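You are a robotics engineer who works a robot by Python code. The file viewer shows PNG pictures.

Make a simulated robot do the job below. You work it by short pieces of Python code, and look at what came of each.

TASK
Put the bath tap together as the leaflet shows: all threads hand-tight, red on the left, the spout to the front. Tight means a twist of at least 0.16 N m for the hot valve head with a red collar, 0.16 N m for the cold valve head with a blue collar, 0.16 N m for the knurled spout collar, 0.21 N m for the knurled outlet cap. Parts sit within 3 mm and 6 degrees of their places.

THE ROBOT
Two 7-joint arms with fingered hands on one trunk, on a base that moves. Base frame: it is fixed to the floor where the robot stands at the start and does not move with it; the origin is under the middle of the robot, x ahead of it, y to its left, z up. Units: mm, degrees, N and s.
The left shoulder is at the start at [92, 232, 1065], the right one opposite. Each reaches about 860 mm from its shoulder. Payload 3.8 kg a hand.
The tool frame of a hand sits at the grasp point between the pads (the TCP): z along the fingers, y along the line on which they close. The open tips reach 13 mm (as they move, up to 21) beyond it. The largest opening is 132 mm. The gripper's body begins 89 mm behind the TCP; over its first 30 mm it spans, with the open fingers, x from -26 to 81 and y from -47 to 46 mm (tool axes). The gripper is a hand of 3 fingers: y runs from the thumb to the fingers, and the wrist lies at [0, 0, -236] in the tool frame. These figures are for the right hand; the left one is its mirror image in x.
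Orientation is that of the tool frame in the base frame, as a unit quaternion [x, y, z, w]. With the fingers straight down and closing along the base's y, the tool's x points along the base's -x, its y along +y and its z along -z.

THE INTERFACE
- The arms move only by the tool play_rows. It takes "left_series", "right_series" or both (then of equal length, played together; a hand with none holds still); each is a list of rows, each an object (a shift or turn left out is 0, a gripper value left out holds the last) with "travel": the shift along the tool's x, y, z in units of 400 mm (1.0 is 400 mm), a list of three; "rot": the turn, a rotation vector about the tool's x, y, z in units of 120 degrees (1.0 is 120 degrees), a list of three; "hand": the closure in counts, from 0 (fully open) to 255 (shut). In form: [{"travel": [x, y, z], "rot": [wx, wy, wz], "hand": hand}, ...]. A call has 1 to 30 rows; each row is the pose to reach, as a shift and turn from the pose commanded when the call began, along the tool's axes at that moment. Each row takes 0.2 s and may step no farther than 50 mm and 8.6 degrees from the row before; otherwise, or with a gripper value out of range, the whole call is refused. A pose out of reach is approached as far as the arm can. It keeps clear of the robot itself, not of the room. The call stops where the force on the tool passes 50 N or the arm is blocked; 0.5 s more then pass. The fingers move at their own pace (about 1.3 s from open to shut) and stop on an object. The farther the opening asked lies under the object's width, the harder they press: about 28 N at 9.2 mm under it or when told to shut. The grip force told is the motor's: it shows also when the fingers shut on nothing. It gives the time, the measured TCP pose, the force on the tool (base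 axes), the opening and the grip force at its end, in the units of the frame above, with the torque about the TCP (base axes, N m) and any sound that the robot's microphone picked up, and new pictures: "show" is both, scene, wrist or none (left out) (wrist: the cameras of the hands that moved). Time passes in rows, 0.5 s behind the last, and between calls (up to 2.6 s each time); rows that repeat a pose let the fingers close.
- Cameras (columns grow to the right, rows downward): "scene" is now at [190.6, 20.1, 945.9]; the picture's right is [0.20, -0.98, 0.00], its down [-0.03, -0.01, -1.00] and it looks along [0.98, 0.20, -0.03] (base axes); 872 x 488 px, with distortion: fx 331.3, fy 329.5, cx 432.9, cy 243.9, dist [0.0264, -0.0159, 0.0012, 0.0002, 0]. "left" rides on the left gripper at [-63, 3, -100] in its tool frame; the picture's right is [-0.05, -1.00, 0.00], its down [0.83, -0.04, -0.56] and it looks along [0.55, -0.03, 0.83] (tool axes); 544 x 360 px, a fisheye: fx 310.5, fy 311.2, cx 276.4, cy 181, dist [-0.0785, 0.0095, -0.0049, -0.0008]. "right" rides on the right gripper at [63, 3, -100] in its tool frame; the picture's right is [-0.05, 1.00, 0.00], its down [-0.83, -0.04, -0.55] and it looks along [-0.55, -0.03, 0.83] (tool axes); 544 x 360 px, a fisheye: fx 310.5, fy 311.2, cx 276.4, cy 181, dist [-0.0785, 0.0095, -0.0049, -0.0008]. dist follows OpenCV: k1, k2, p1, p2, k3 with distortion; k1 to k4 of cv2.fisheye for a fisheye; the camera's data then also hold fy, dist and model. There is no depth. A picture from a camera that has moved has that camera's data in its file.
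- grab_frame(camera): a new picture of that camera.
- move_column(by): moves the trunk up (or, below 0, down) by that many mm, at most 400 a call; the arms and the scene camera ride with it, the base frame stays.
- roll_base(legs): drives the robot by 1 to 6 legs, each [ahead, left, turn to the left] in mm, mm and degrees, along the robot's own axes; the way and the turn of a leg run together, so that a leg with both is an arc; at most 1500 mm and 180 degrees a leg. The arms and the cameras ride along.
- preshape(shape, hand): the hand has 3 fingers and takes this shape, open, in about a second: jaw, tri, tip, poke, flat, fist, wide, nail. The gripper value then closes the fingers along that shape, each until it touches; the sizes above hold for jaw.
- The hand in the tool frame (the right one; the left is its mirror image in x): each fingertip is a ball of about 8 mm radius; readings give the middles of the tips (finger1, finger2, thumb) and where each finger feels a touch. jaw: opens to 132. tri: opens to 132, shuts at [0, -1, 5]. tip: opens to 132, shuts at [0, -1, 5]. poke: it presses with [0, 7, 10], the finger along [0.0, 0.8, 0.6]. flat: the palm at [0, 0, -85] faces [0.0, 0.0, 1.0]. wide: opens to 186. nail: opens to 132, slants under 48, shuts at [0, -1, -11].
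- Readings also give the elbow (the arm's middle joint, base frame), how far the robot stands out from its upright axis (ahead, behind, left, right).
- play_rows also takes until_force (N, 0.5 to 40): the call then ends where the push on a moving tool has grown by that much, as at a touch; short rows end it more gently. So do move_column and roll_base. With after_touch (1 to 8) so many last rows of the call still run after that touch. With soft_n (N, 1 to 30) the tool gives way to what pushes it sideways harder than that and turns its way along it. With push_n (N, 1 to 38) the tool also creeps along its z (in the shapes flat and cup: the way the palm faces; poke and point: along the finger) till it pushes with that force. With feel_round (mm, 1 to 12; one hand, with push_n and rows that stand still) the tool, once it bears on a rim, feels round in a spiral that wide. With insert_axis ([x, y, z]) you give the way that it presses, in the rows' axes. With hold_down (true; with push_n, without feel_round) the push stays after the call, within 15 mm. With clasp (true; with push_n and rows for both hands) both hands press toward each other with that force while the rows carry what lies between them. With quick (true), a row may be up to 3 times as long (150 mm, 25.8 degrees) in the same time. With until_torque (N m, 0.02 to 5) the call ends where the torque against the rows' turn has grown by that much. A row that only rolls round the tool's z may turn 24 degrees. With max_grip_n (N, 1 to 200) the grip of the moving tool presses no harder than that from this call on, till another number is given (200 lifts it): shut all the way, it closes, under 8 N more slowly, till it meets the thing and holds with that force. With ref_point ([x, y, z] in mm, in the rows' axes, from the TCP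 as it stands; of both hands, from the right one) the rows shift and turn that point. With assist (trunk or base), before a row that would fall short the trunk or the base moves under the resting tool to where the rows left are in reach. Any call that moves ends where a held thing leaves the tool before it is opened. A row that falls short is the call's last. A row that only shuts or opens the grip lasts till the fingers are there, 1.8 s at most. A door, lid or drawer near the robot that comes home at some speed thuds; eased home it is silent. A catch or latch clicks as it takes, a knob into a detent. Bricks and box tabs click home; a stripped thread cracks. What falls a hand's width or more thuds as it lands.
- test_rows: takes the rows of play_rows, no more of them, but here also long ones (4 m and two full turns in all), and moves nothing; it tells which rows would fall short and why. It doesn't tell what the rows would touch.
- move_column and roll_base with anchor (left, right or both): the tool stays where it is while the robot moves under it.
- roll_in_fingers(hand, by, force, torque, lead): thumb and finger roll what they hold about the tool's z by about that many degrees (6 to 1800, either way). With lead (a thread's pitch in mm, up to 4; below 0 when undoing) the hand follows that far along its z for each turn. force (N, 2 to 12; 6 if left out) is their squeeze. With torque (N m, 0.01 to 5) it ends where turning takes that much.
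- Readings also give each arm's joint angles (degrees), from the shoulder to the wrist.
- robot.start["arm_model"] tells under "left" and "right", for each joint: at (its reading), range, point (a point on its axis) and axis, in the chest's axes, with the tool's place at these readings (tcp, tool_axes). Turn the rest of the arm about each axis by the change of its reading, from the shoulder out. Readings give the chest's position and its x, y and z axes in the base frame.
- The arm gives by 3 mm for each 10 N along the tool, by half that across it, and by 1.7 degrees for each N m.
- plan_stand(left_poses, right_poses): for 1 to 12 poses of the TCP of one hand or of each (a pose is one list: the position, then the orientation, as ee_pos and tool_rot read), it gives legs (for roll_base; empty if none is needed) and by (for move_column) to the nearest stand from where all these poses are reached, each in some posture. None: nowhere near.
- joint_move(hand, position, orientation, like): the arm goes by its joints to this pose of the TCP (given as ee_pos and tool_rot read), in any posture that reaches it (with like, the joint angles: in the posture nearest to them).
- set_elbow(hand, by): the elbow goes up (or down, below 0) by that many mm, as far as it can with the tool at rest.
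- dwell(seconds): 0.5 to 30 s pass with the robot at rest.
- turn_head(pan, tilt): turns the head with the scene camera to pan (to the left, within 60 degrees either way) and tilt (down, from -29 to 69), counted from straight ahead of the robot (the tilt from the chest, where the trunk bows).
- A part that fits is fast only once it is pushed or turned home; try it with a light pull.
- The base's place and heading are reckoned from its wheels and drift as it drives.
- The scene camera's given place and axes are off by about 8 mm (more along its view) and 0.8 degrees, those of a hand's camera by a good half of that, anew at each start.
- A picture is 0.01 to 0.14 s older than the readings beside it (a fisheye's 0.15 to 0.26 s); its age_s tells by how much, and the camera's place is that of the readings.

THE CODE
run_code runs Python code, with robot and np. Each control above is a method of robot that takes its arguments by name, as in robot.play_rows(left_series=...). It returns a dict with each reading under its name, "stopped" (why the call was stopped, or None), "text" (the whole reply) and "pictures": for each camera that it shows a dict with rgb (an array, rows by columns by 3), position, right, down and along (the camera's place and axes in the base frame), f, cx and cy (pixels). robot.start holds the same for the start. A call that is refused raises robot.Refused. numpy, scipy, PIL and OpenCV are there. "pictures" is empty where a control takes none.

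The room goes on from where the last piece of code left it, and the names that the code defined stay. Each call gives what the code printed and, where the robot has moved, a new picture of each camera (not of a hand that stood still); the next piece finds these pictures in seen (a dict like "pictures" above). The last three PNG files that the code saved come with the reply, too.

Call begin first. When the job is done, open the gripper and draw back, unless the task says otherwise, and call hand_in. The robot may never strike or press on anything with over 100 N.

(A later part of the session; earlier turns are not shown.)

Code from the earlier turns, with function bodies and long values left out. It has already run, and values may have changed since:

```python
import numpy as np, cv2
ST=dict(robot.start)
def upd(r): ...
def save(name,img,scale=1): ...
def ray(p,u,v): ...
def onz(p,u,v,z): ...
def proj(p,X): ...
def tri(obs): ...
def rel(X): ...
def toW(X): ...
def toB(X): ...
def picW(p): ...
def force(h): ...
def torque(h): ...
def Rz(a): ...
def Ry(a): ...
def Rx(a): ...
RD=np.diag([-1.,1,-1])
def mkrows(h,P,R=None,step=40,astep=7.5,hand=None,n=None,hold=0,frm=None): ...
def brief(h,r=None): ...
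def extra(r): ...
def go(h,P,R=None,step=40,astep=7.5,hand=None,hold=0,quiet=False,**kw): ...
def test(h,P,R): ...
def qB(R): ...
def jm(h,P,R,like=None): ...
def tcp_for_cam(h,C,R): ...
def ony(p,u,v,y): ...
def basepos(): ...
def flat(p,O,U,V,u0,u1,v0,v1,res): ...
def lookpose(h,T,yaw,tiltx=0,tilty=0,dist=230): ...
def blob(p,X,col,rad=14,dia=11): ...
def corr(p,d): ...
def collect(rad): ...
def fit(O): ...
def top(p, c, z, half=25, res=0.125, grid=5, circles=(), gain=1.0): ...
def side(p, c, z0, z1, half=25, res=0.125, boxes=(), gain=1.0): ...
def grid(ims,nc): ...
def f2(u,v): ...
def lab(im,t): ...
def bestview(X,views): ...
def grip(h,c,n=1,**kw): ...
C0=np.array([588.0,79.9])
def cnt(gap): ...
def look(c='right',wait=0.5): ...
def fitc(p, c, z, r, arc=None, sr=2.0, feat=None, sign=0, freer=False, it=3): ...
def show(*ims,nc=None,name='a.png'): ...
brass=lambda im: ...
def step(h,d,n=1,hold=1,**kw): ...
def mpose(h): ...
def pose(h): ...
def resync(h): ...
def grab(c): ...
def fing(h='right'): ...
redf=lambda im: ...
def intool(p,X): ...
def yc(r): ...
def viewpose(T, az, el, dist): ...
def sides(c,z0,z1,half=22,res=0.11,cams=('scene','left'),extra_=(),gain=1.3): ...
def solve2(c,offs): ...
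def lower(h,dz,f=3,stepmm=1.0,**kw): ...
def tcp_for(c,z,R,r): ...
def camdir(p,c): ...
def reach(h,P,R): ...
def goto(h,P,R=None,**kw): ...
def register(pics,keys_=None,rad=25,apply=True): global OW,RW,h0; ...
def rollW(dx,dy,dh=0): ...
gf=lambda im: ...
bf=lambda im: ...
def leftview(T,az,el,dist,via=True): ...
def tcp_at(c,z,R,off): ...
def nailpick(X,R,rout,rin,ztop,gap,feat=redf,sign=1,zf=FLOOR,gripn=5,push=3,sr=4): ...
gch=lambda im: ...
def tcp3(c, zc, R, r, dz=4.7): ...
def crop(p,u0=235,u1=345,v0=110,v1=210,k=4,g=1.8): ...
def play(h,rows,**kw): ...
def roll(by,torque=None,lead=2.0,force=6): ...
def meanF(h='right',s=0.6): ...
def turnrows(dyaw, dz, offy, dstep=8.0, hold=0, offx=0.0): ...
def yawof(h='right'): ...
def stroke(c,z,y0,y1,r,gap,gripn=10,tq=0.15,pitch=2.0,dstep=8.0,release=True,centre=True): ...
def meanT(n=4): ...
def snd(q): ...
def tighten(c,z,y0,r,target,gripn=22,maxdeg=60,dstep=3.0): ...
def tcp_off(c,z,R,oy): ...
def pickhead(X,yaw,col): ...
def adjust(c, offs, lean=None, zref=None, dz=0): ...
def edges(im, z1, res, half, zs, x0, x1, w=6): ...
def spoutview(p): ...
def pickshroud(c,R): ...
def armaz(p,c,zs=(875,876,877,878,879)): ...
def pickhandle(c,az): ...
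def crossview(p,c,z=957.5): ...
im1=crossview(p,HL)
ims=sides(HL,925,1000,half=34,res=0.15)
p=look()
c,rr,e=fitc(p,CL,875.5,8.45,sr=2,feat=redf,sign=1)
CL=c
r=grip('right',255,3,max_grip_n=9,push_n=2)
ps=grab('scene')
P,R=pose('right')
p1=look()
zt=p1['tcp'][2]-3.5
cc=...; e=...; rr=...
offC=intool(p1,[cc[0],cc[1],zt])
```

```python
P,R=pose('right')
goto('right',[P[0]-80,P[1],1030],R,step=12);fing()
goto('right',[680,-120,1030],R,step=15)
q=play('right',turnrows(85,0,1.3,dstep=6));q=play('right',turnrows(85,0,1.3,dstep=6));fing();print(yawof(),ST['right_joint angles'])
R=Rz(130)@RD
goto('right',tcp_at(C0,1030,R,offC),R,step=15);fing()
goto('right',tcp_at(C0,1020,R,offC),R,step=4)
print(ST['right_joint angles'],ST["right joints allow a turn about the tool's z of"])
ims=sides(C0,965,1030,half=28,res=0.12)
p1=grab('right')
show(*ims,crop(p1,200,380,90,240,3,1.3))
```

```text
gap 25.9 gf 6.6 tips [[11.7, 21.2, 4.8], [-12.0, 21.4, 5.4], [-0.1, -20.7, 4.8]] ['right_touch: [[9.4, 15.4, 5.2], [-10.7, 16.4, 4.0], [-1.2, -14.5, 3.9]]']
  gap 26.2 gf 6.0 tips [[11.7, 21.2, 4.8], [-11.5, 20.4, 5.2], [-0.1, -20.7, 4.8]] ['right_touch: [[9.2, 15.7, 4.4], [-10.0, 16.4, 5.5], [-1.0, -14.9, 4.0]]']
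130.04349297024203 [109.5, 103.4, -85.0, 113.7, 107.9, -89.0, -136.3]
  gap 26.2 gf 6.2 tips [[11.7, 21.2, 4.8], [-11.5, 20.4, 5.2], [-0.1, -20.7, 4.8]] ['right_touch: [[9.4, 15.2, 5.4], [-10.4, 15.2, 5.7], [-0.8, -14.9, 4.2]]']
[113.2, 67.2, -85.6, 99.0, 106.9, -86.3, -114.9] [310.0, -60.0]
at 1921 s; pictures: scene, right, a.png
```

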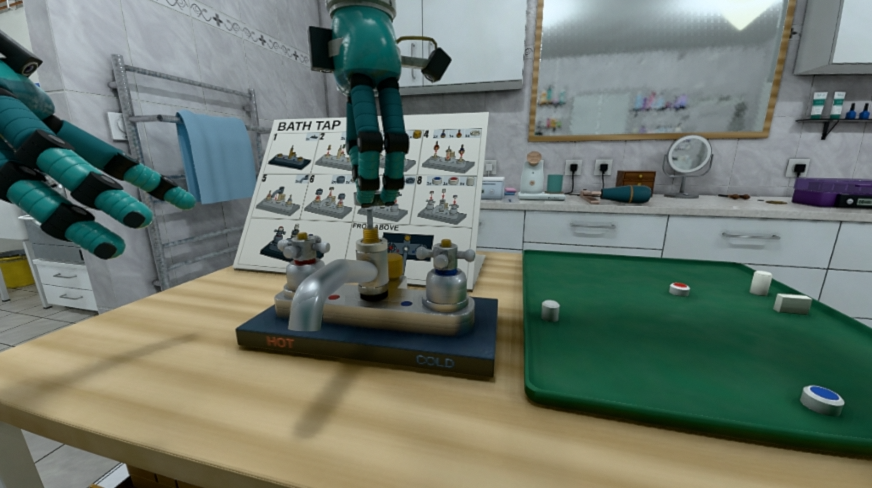

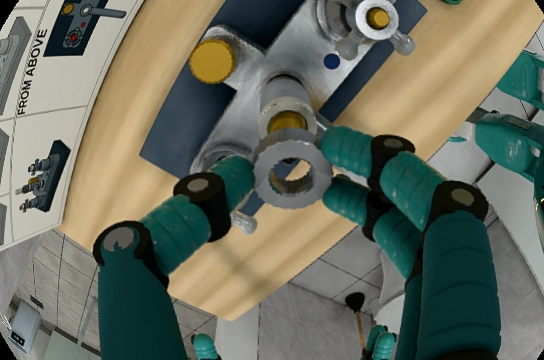

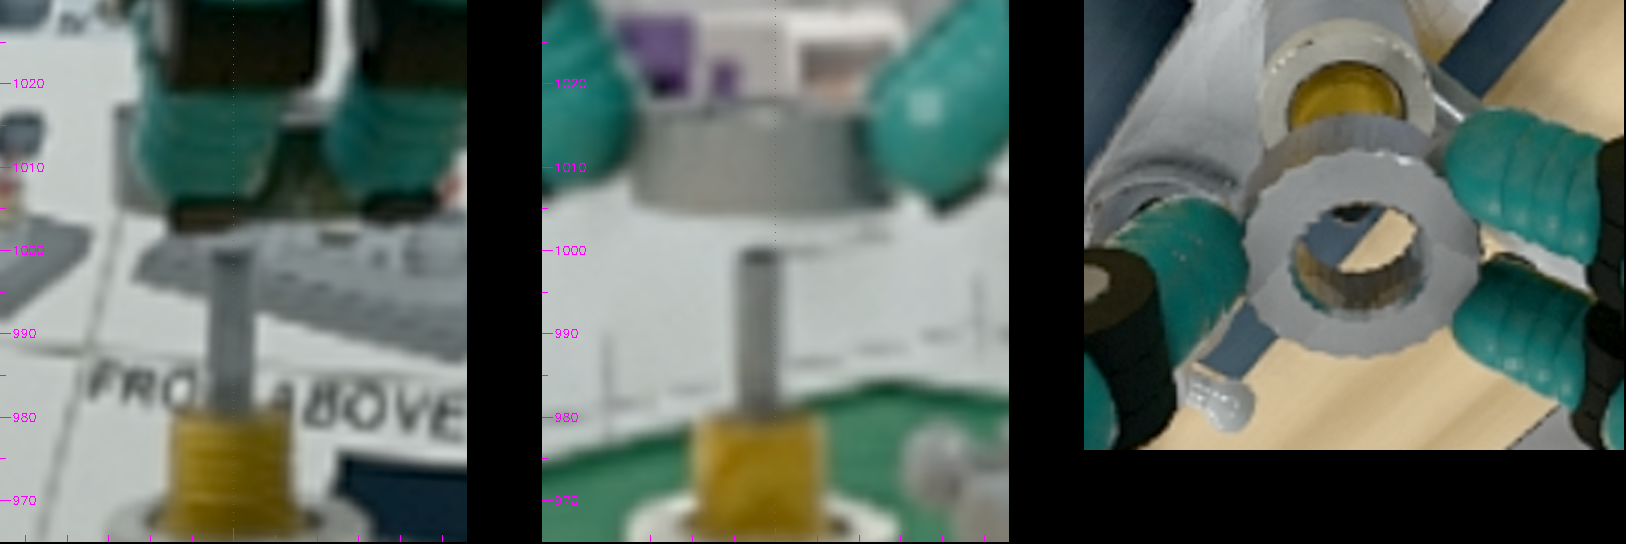

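```python
print(ST['trunk travel left (down, up)'])
adjust(C0,{'scene':2.0,'left':0.4})
P,R=pose('right');go('right',P-[0,0,21],step=3,hold=1,quiet=True);fing()
ims=sides(C0,955,1005,half=25,res=0.1)
p1=grab('right')
show(*ims,crop(p1,200,380,90,240,3,1.3))
```

```text
[-446.0, 36.0]
shift [-0.92  1.78]
  gap 26.1 gf 6.0 tips [[11.7, 21.2, 4.8], [-12.1, 21.8, 5.3], [-0.1, -20.7, 4.8]] ['right_touch: [[9.0, 15.5, 5.1], [-9.3, 16.2, 5.3], [-1.1, -16.2, 3.6]]']
at 1924 s; pictures: scene, right, a.png
```

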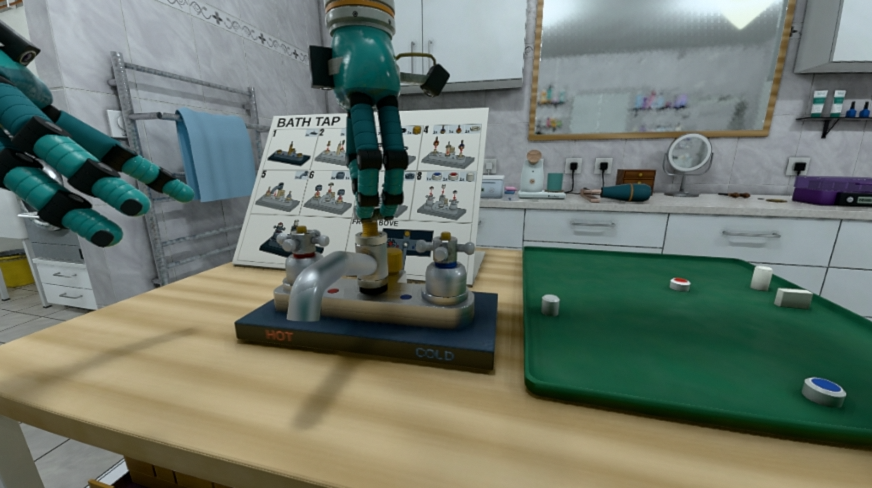

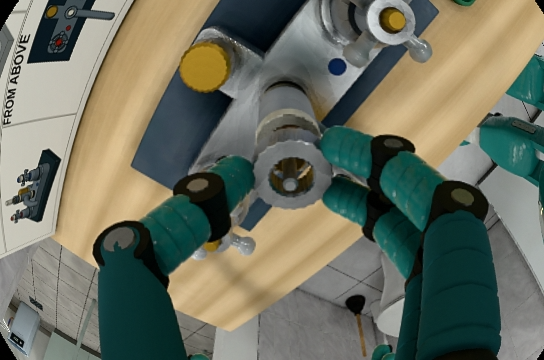

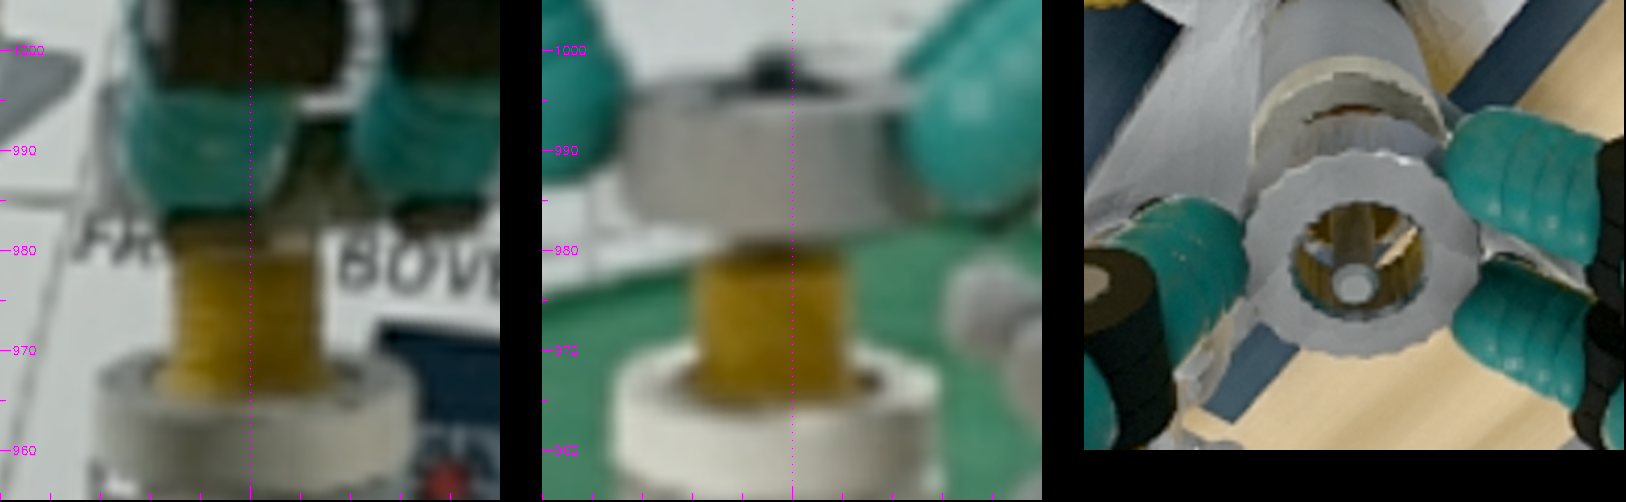

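```python
adjust(C0,{'scene':1.2,'left':0.8},dz=-0.5)
ims=sides(C0,955,1005,half=25,res=0.1)
p1=grab('right')
show(*ims,crop(p1,200,380,90,240,3,1.3))
```

```text
shift [-0.03  1.31]
at 1925 s; pictures: scene, a.png
```

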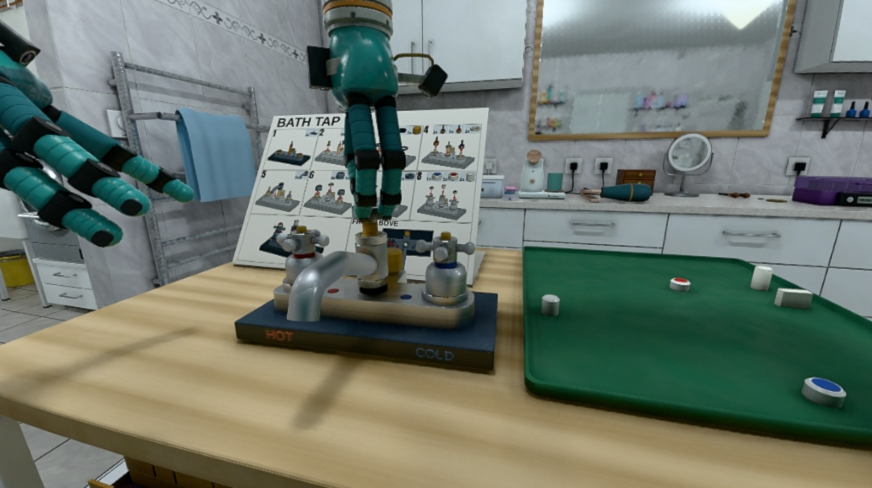

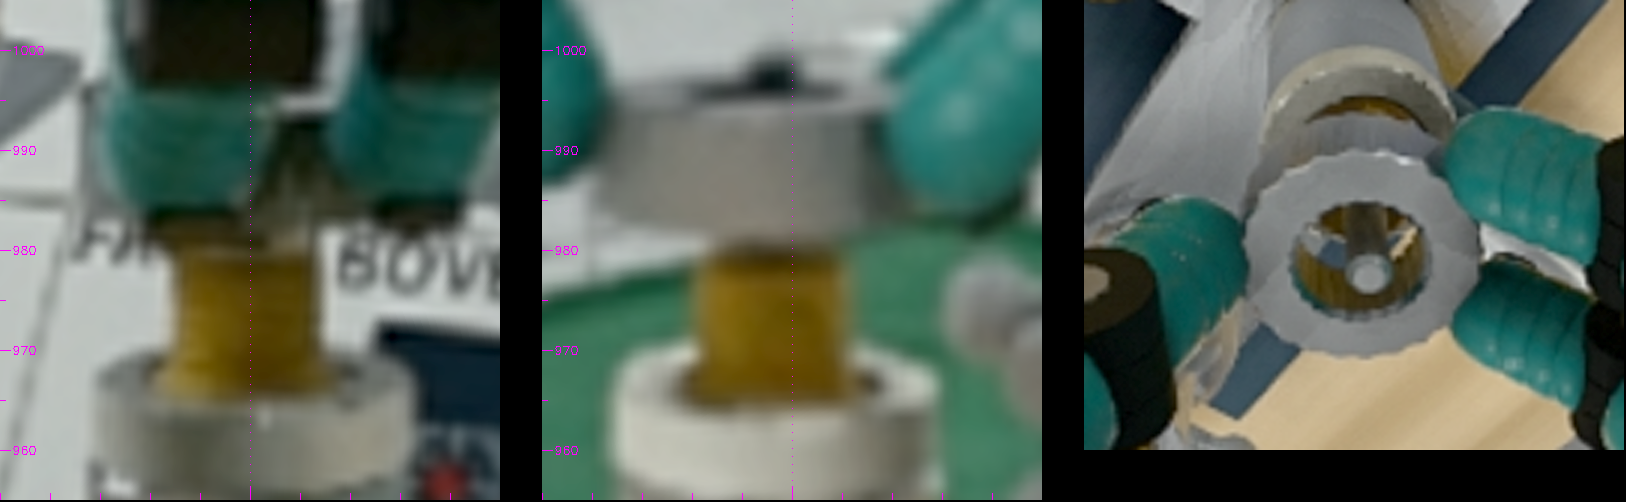

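```python
adjust(C0,{'scene':-0.4,'left':-0.95},dz=-0.5)
ims=sides(C0,955,1005,half=25,res=0.1)
p1=grab('right')
show(*ims,crop(p1,200,380,90,240,3,1.3))
```

```text
shift [-0.62 -0.74]
at 1926 s; pictures: scene, a.png
```

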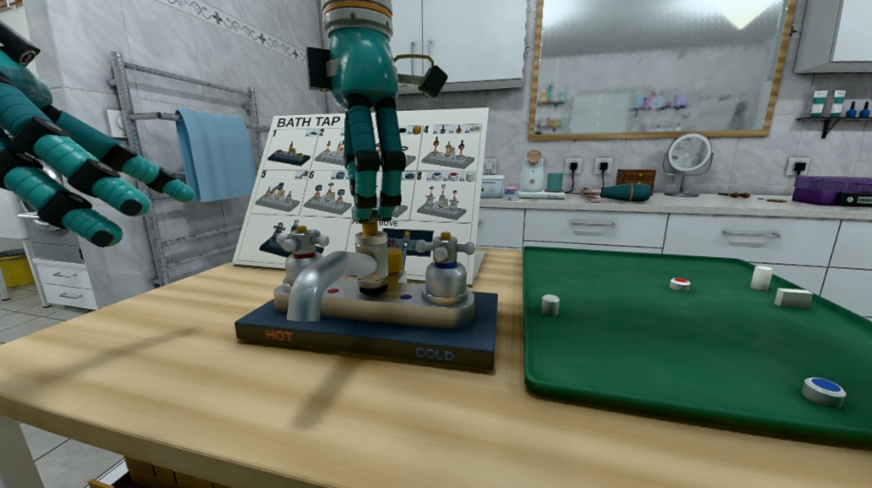

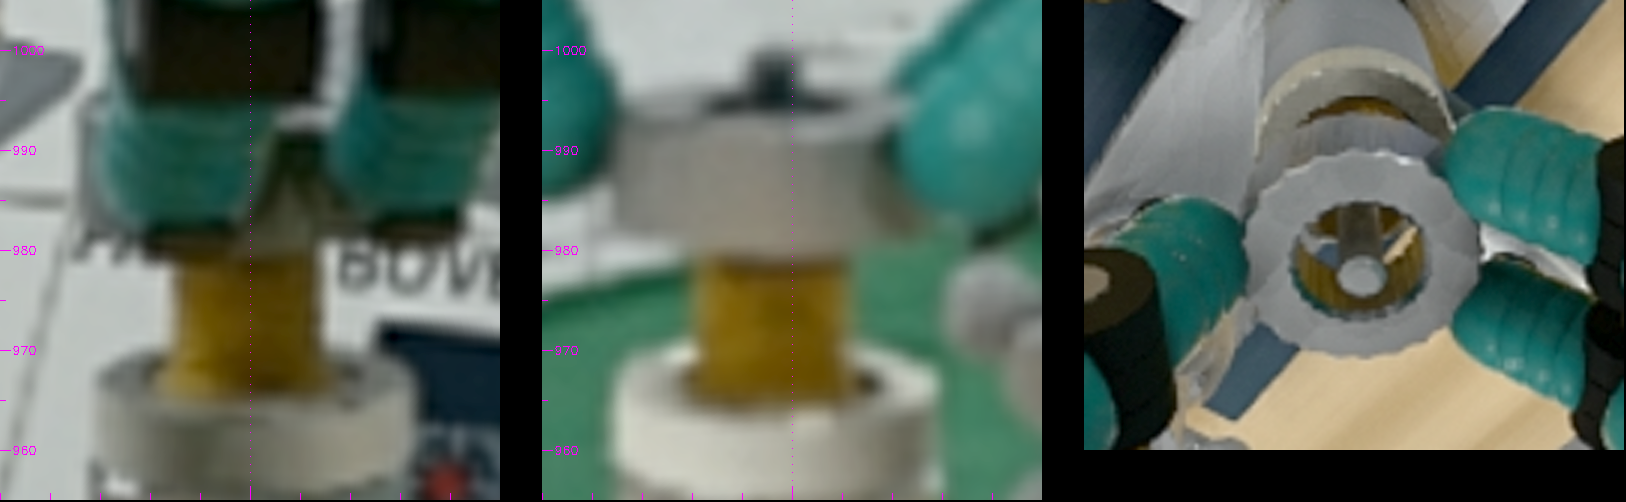

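```python
adjust(C0,{'scene':-0.35,'left':0})
r=lower('right',14,f=2.5,stepmm=0.5);print(meanF());fing();extra(r)
ims=sides(C0,955,1005,half=25,res=0.1)
p1=grab('right')
show(*ims,crop(p1,200,380,90,240,3,1.3))
```

```text
shift [ 0.23 -0.28]
lower: from 997.8 to 988.7 (aim 983.8) F [ 0.07 -0.27  0.1 ] T [-0.02  0.    0.03] gap 26.3 | stopped in row 23 (right hand): the force on the tool changed by as much as was asked; the commanded pose now lies on the row's line, as far along as the tool got
[ 1.44 -0.1   0.71]
  gap 25.5 gf 8.8 tips [[12.8, 20.2, 5.2], [-12.1, 20.9, 4.8], [-0.3, -21.6, 3.1]] ['right_touch: [[9.0, 13.9, 5.2], [-9.4, 14.2, 5.0], [-1.4, -14.5, 3.8]]']
  >> right_touch: [[9.2, 14.1, 5.3], [-9.5, 15.1, 4.7], [-1.0, -14.7, 4.0]] | right joints allow a turn about the tool's z of: [300.0, -60.0] | stops so far: 1 | stopped in row 23 (right hand): the force on the tool changed by as much as was asked; the commanded pose now lies on the row's line, as far along as the tool got
at 1933 s; pictures: scene, right, a.png
```

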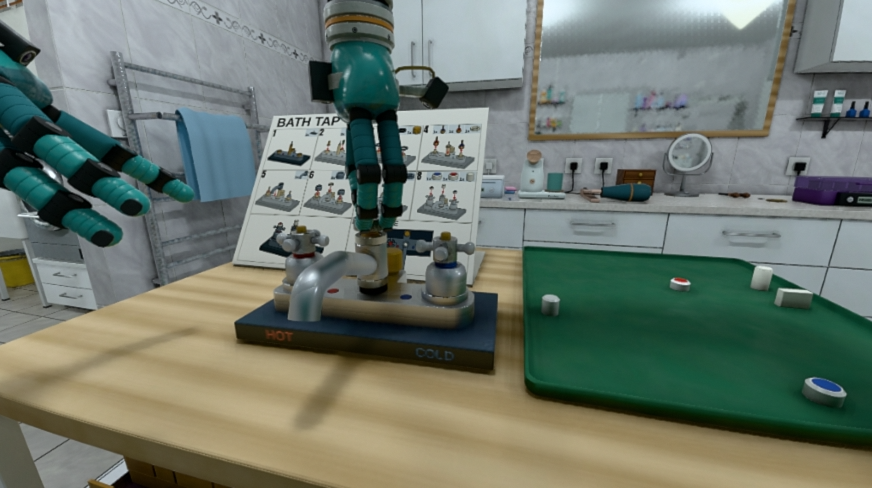

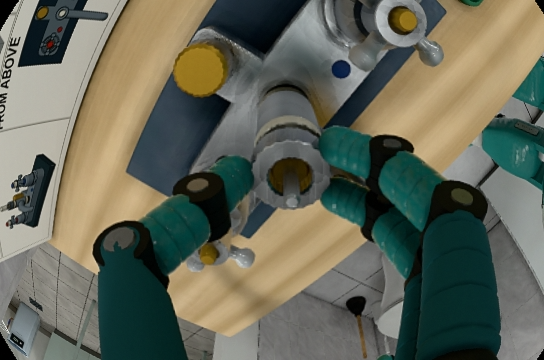

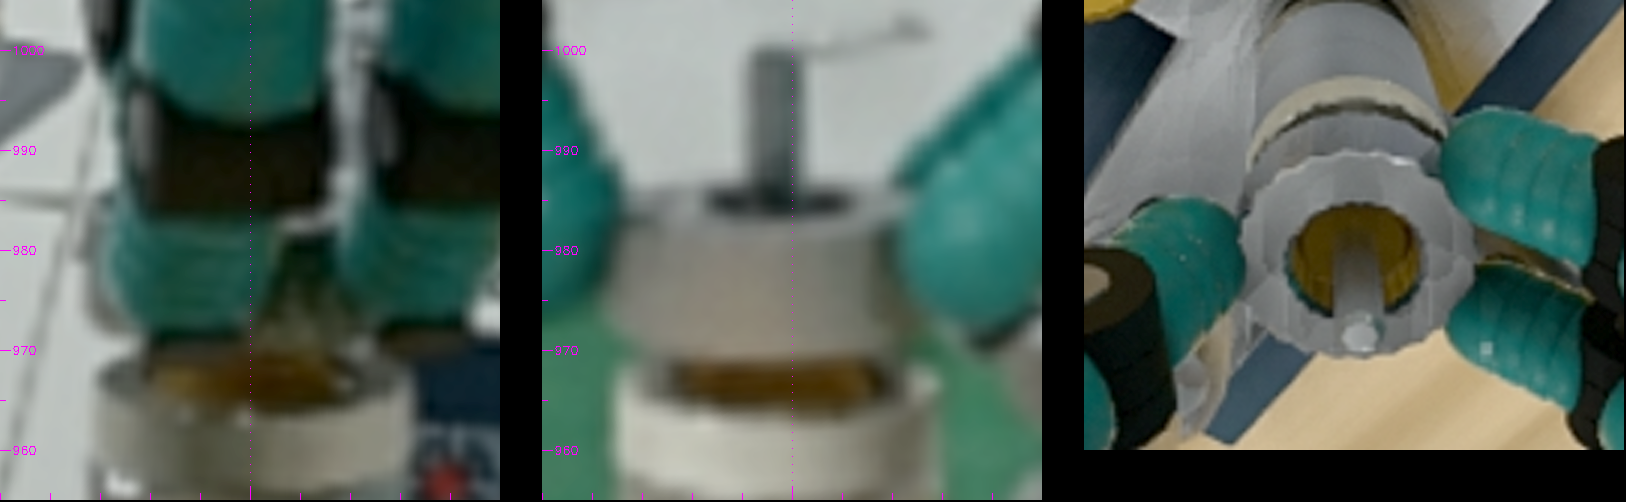

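```python
resync('right');step('right',[0.3,0,0])
r=play('right',[{}]*5,push_n=3);brief('right',r);extra(r)
for k in range(2):
    q=play('right',turnrows(-90,0,1.0,dstep=5,offx=-0.5,hold=1),push_n=3,until_torque=0.15);print(yawof(),mpose('right')[0],force('right'),torque('right'),q['stopped'],snd(q));fing()
    if q['stopped']: break
ims=sides(C0,955,1005,half=25,res=0.1)
p1=grab('right')
show(*ims,crop(p1,200,380,90,240,3,1.3))
```

```text
right p [588.84  82.18 988.3 ] z [-0.  0. -1.] y [-0.77 -0.64 -0.  ] F [ 0.4  -0.11  2.8 ] T [-0.02  0.02 -0.01] gap 26.1 gf 9.2 stop None
  >> left_mean force: [-0.06, -0.14, 0.1] | right_mean force: [-0.48, -0.11, 1.83] | right_touch: [[10.0, 13.2, 4.6], [-10.2, 15.4, 5.4], [-2.2, -14.4, 4.4]] | right joints allow a turn about the tool's z of: [300.0, -60.0] | stops so far: 1
40.12867737655453 [588.72  80.76 986.7 ] [0.73 0.27 1.9 ] [0.01 0.06 0.01] None []
  gap 25.4 gf 8.6 tips [[12.8, 20.2, 5.2], [-12.1, 20.9, 4.8], [-0.4, -21.0, 3.6]] ['right_touch: [[9.4, 13.9, 5.0], [-8.8, 16.3, 4.4], [-1.0, -14.9, 4.1]]']
-50.06961665383848 [586.82  81.27 986.6 ] [-2.35 -0.27  1.4 ] [-0.02  0.01  0.03] None []
  gap 24.9 gf 8.9 tips [[12.4, 19.2, 5.3], [-12.1, 20.9, 4.8], [-0.4, -21.0, 3.6]] ['right_touch: [[7.9, 13.7, 4.3], [-8.7, 15.9, 4.9], [-0.7, -15.9, 3.7]]']
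at 1943 s; pictures: scene, right, a.png
```

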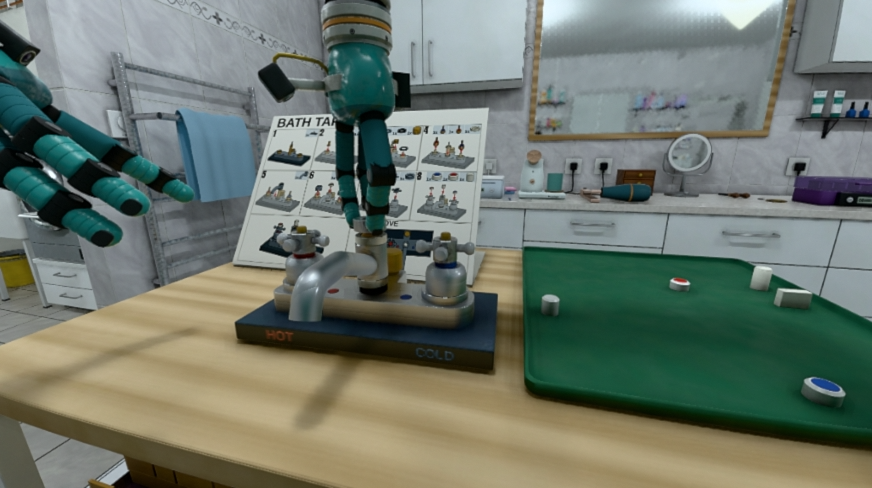

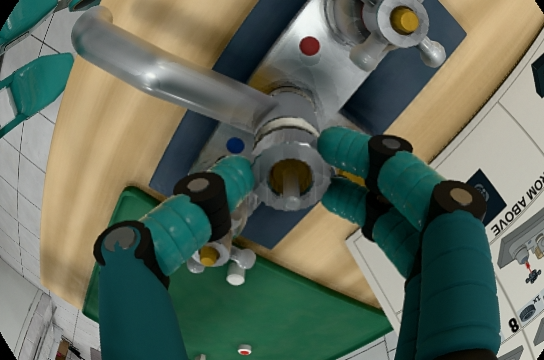

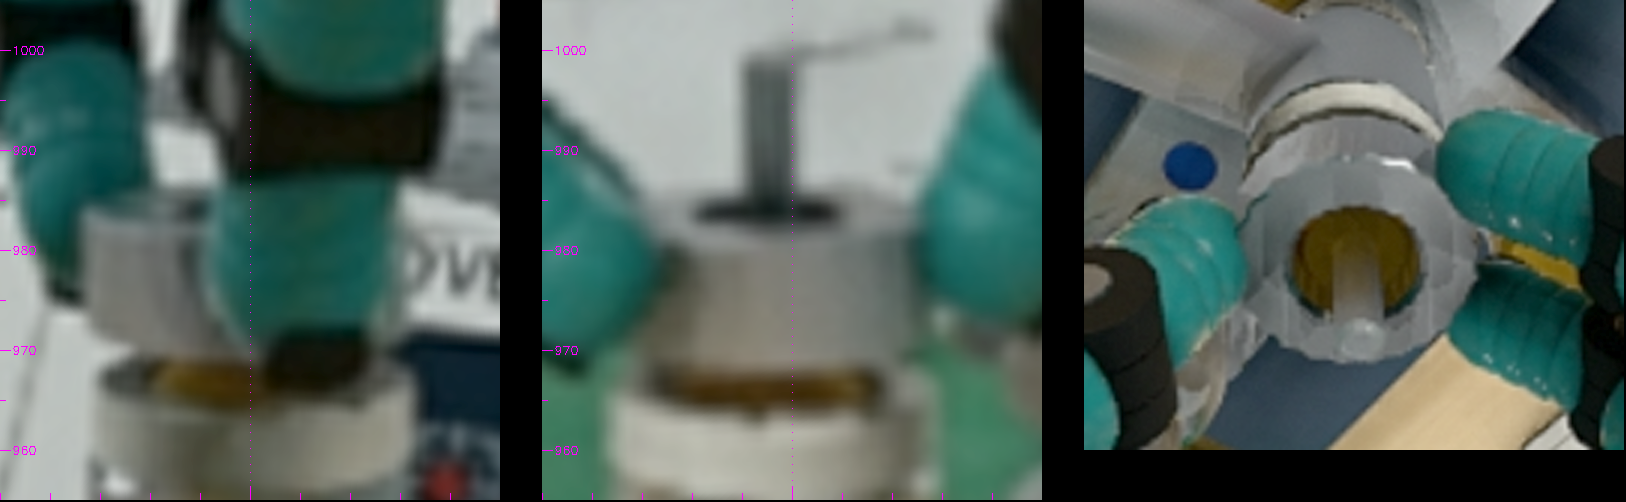

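```python
step('right',[-0.6,0,0])
q=play('right',turnrows(-80,0,1.0,dstep=5,offx=-0.5,hold=1),push_n=3,until_torque=0.15);print(yawof(),mpose('right')[0],force('right'),torque('right'),q['stopped'],snd(q));fing()
resync('right');F0=meanF();z0=mpose('right')[0][2]
step('right',[0,0,1.0],n=2);F1=meanF()
step('right',[0,0,0.8],n=2);F2=meanF();print(F0,F1,F2,z0,mpose('right')[0][2])
ims=sides(C0,955,1005,half=25,res=0.1)
p1=grab('right')
show(*ims,crop(p1,200,380,90,240,3,1.3))
```

```text
-129.8981135721053 [586.69  82.85 986.4 ] [0.18 2.32 1.2 ] [ 0.   -0.01  0.05] None []
  gap 25.2 gf 8.8 tips [[11.9, 19.5, 4.2], [-12.1, 20.9, 4.8], [-0.4, -21.0, 3.6]] ['right_touch: [[8.8, 14.9, 5.1], [-8.2, 16.3, 5.8], [-1.4, -13.9, 4.3]]']
[0.24 2.58 2.17] [0.21 2.64 0.82] [-0.16  3.11  0.23] 986.3999999999996 986.6999999999997
at 1951 s; pictures: scene, right, a.png
```

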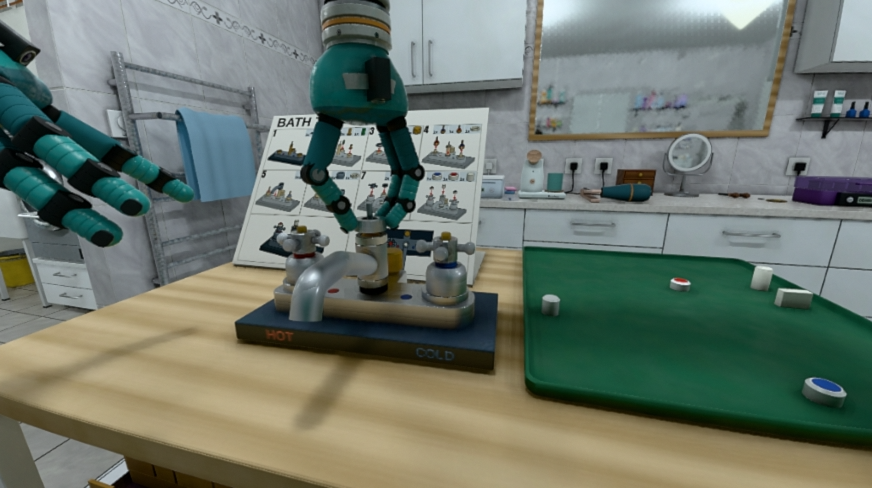

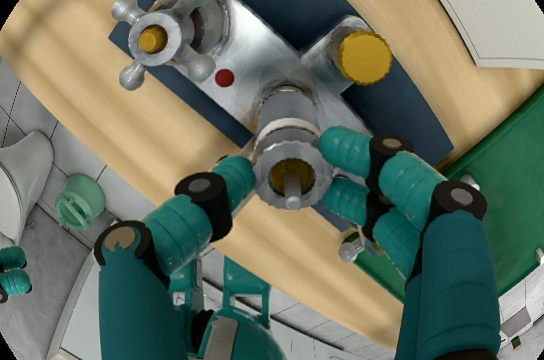

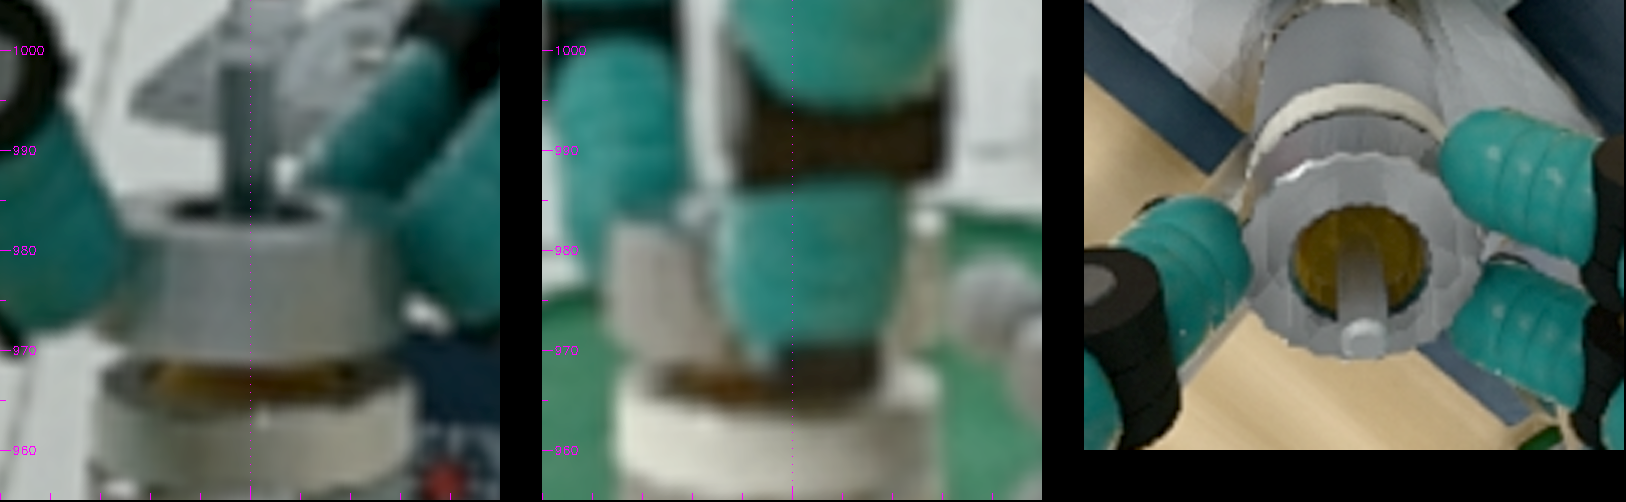

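```python
step('right',[0,0.7,0]);print(meanF())
for i in range(2):
    step('right',[0,0,0.8],n=2);print(meanF(),mpose('right')[0][2])
ims=sides(C0,955,1005,half=25,res=0.1)
show(*ims)
```

```text
[0.29 1.13 0.13]
[-0.39  2.31 -2.75] 986.8999999999996
[-0.43  0.17 -5.4 ] 987.2999999999996
at 1955 s; pictures: scene, a.png
```

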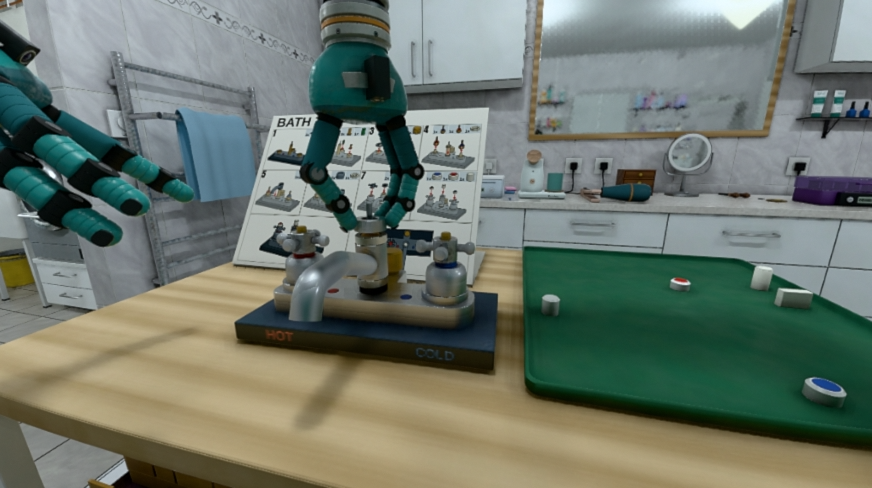

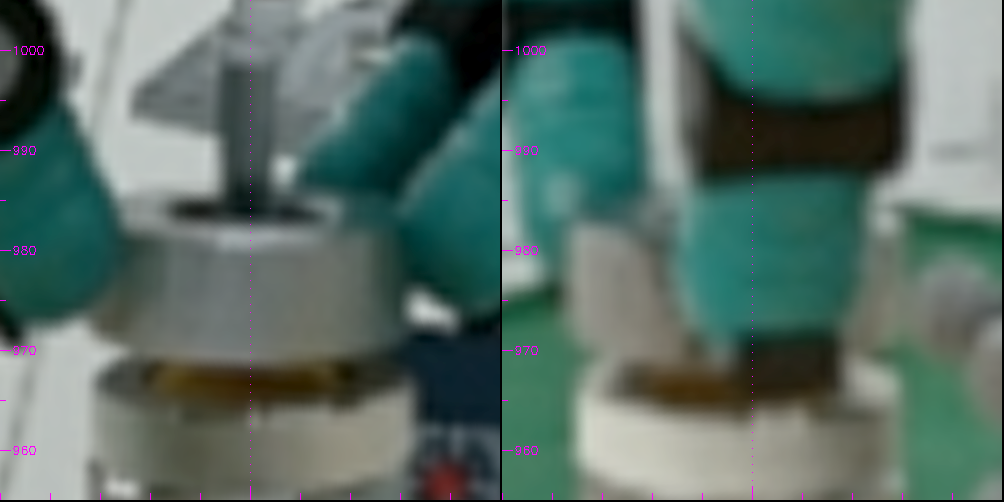

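```python
step('right',[0,0,-1.2],n=2)
grip('right',cnt(40),2);resync('right')
cc=np.array([587.7,81.9]);tot=260
P,R=pose('right');goto('right',tcp_for(cc,988,R,16),R,step=3)
q=play('right',turnrows(130,0,yc(16)));q=play('right',turnrows(130,0,yc(16)));print(yawof(),q['stopped'])
cc,q,d=stroke(cc,983.3,130,-100,16,40,gripn=10,tq=0.12,pitch=1.8);tot+=d;print(cc,tot)
ims=sides(C0,955,1005,half=25,res=0.1)
show(*ims)
```

```text
130.38303059606827 None
stroke F [-0.92  0.14 -0.16] gap 25.3 gf 10.7 -> yaw -100 z 980.5 F [ 0.1  -6.64  1.4 ] Tz 0.05 |  []
[587.7  81.9] 489.96979787127486
at 1979 s; pictures: scene, right, a.png
```

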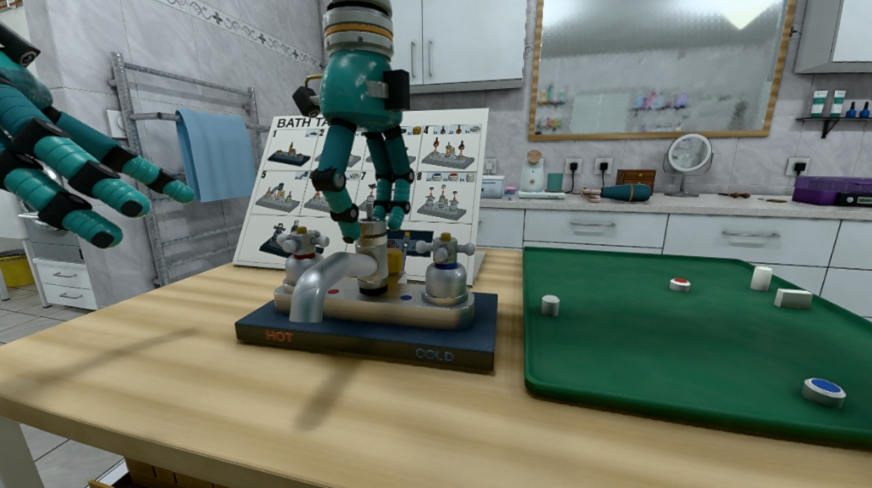

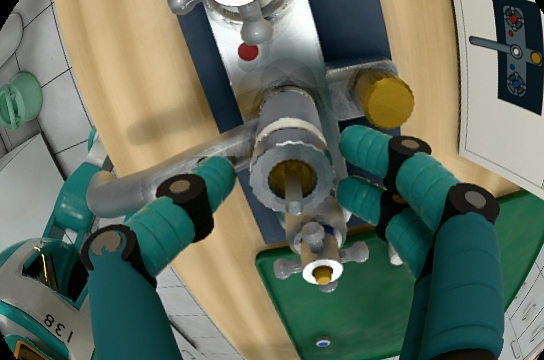

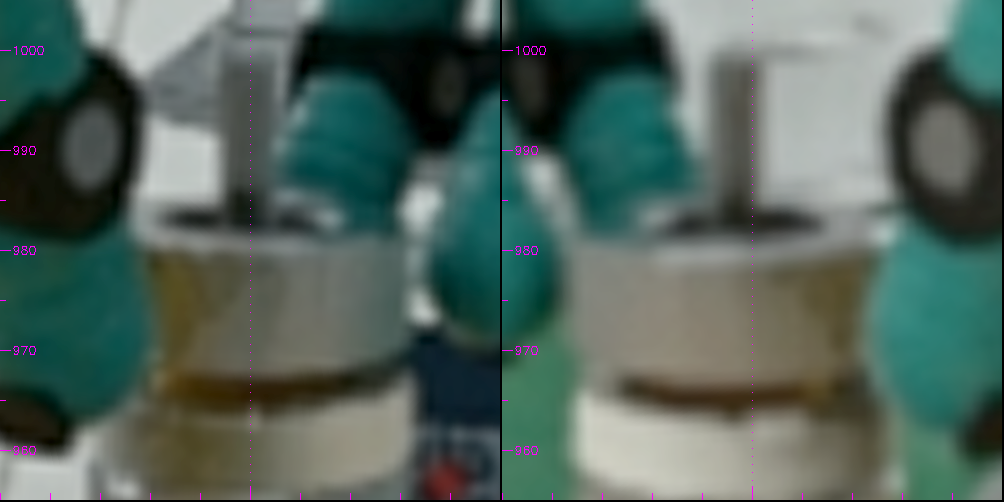

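```python
def stroke2(c,z,y0,y1,r,gap,gripn=10,tq=0.12,pitch=1.8,seg=60):
    while abs(yawof()-y0)>3:
        q=play('right',turnrows(float(np.clip(y0-yawof(),-130,130)),0,yc(r)));assert not q['stopped']
    R=Rz(y0)@RD;goto('right',tcp_for(c,z,R,r),R,step=5)
    grip('right',255,2,max_grip_n=gripn);q=None
    while yawof()>y1+2:
        F=meanF();d=np.clip(F*np.array([0.22,0.22,0.25]),-1.2,1.2)
        if np.linalg.norm(F)>1.2: step('right',d)
        a=max(y1-yawof(),-seg)
        q=play('right',turnrows(a,-pitch*abs(a)/360,yc(r),dstep=6,hold=1),until_torque=tq)
        print(' yaw %.0f'%yawof(),'F0',F,'F',force('right'),'Tz %.2f'%torque('right')[2],'z %.1f'%mpose('right')[0][2],(q['stopped'] or '')[:60],snd(q))
        if q['stopped'] or snd(q): break
    d=y0-yawof();grip('right',cnt(gap),1)
    return q,d
q,d=stroke2(cc,982,130,-100,16,40);tot+=d;print(tot)
ims=sides(C0,955,1005,half=25,res=0.1)
show(*ims)
```

```text
!! off by [-2.31  0.88  4.4 ]
  >> right joints allow a turn about the tool's z of: [290.0, -60.0] | stops so far: 1
 yaw 70 F0 [-1.43 -1.04  0.1 ] F [ 1.21 -3.12  0.1 ] Tz 0.09 z 980.8  []
 yaw 10 F0 [ 0.75 -2.74  0.54] F [ 0.13 -0.77  0.5 ] Tz 0.03 z 980.2  []
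 yaw -50 F0 [ 0.83 -1.34  0.16] F [-0.28 -1.69 -0.1 ] Tz 0.06 z 979.7  []
 yaw -100 F0 [ 0.36 -2.04  0.21] F [-1.33 -0.5   0.  ] Tz 0.02 z 979.5  []
719.7798995228264
at 2005 s; pictures: scene, a.png
```

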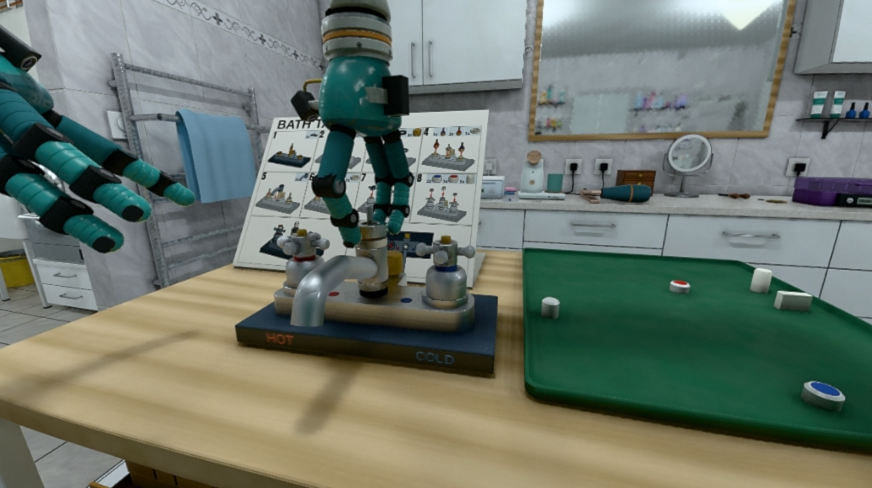

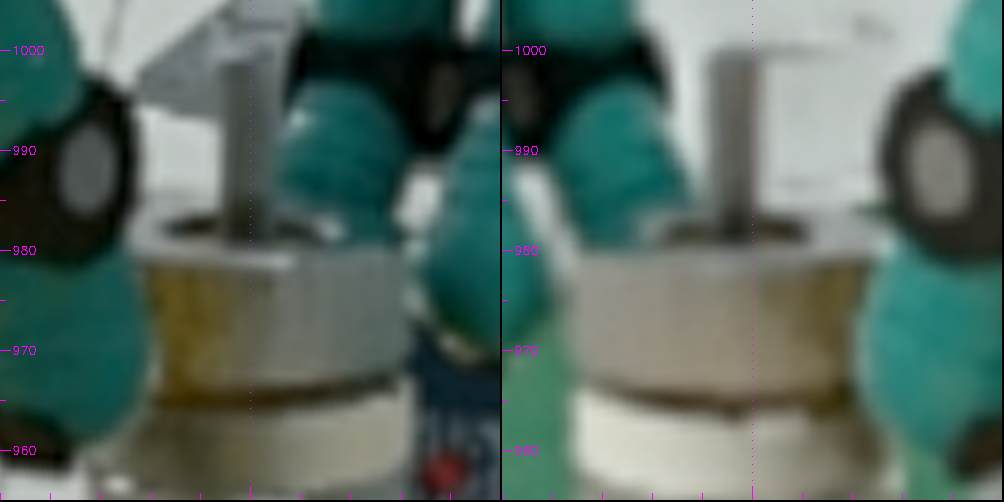

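```python
cc=np.array([587.5,81.2])
P,R=pose('right');goto('right',tcp_for(cc,987,R,16),R,step=3)
q,d=stroke2(cc,980.6,130,-100,16,40,seg=46);tot+=d;print(tot)
ims=sides(C0,955,1005,half=25,res=0.1)
show(*ims)
```

```text
yaw 84 F0 [-0.61 -0.24  0.17] F [ 0.22 -0.01 -0.3 ] Tz 0.01 z 981.4  []
 yaw 38 F0 [ 0.36 -0.04  0.09] F [-0.16 -0.48 -1.7 ] Tz -0.01 z 979.9  []
 yaw -8 F0 [-0.13 -0.03  0.29] F [2.8  0.46 0.5 ] Tz 0.02 z 980.9  []
 yaw -54 F0 [2.35 0.54 0.3 ] F [ 0.95 -2.97 -0.7 ] Tz 0.03 z 980.7  []
 yaw -100 F0 [ 1.23 -2.43  0.3 ] F [ 1.2  -0.92 -0.1 ] Tz 0.05 z 980.3  []
949.4965948788565
at 2033 s; pictures: scene, a.png
```

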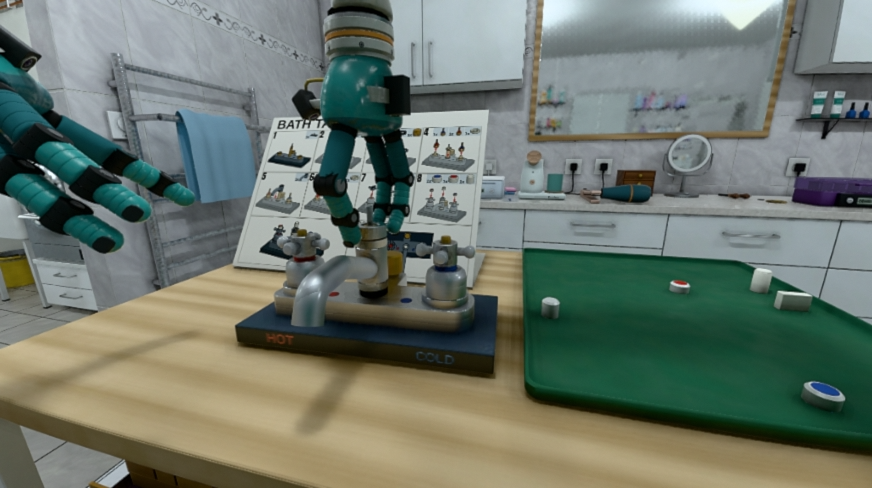

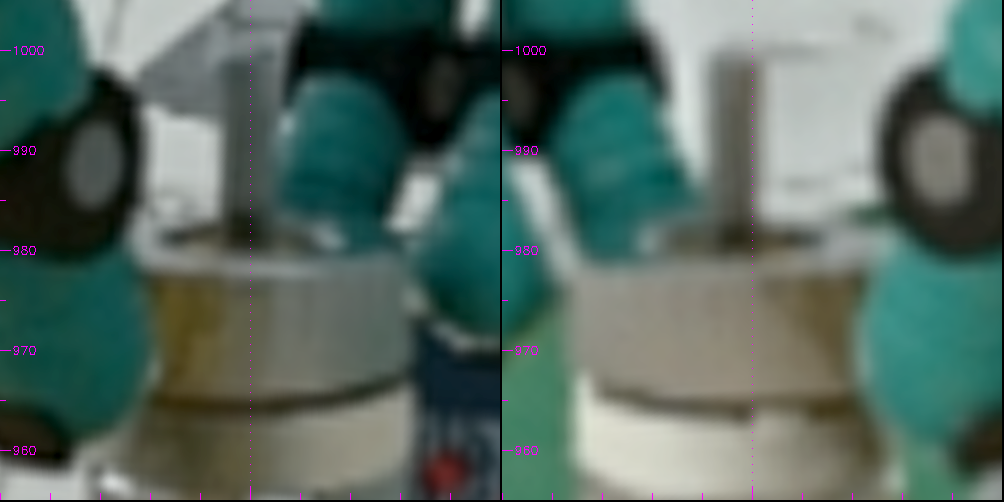

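```python
P,R=pose('right');goto('right',tcp_for(cc,986,R,16),R,step=3)
q,d=stroke2(cc,979.6,130,-50,16,40,seg=24,tq=0.10);tot+=d;print(tot)
ims=sides(C0,955,1005,half=25,res=0.1)
show(*ims)
```

```text
yaw 106 F0 [ 0.37  0.17 -0.37] F [-0.5  -0.06  0.1 ] Tz 0.01 z 979.2  []
 yaw 82 F0 [-0.31 -0.77  0.1 ] F [-0.66 -0.54  0.2 ] Tz 0.05 z 979.2  []
 yaw 58 F0 [-0.23 -0.04  0.22] F [-2.85 -1.94  0.2 ] Tz 0.08 z 978.9  []
 yaw 34 F0 [-2.02 -2.67 -0.12] F [-0.86 -0.89  0.3 ] Tz 0.05 z 977.8  []
 yaw 10 F0 [-0.85 -0.69  0.73] F [-1.72  0.41 -0.5 ] Tz 0.10 z 978.1  []
 yaw -14 F0 [-1.18  0.37  0.1 ] F [-0.39  0.92 -0.3 ] Tz 0.15 z 978.4 stopped in row 5 (right hand): the torque grew by the amount []
1093.2053593544579
at 2059 s; pictures: scene, right, a.png
```

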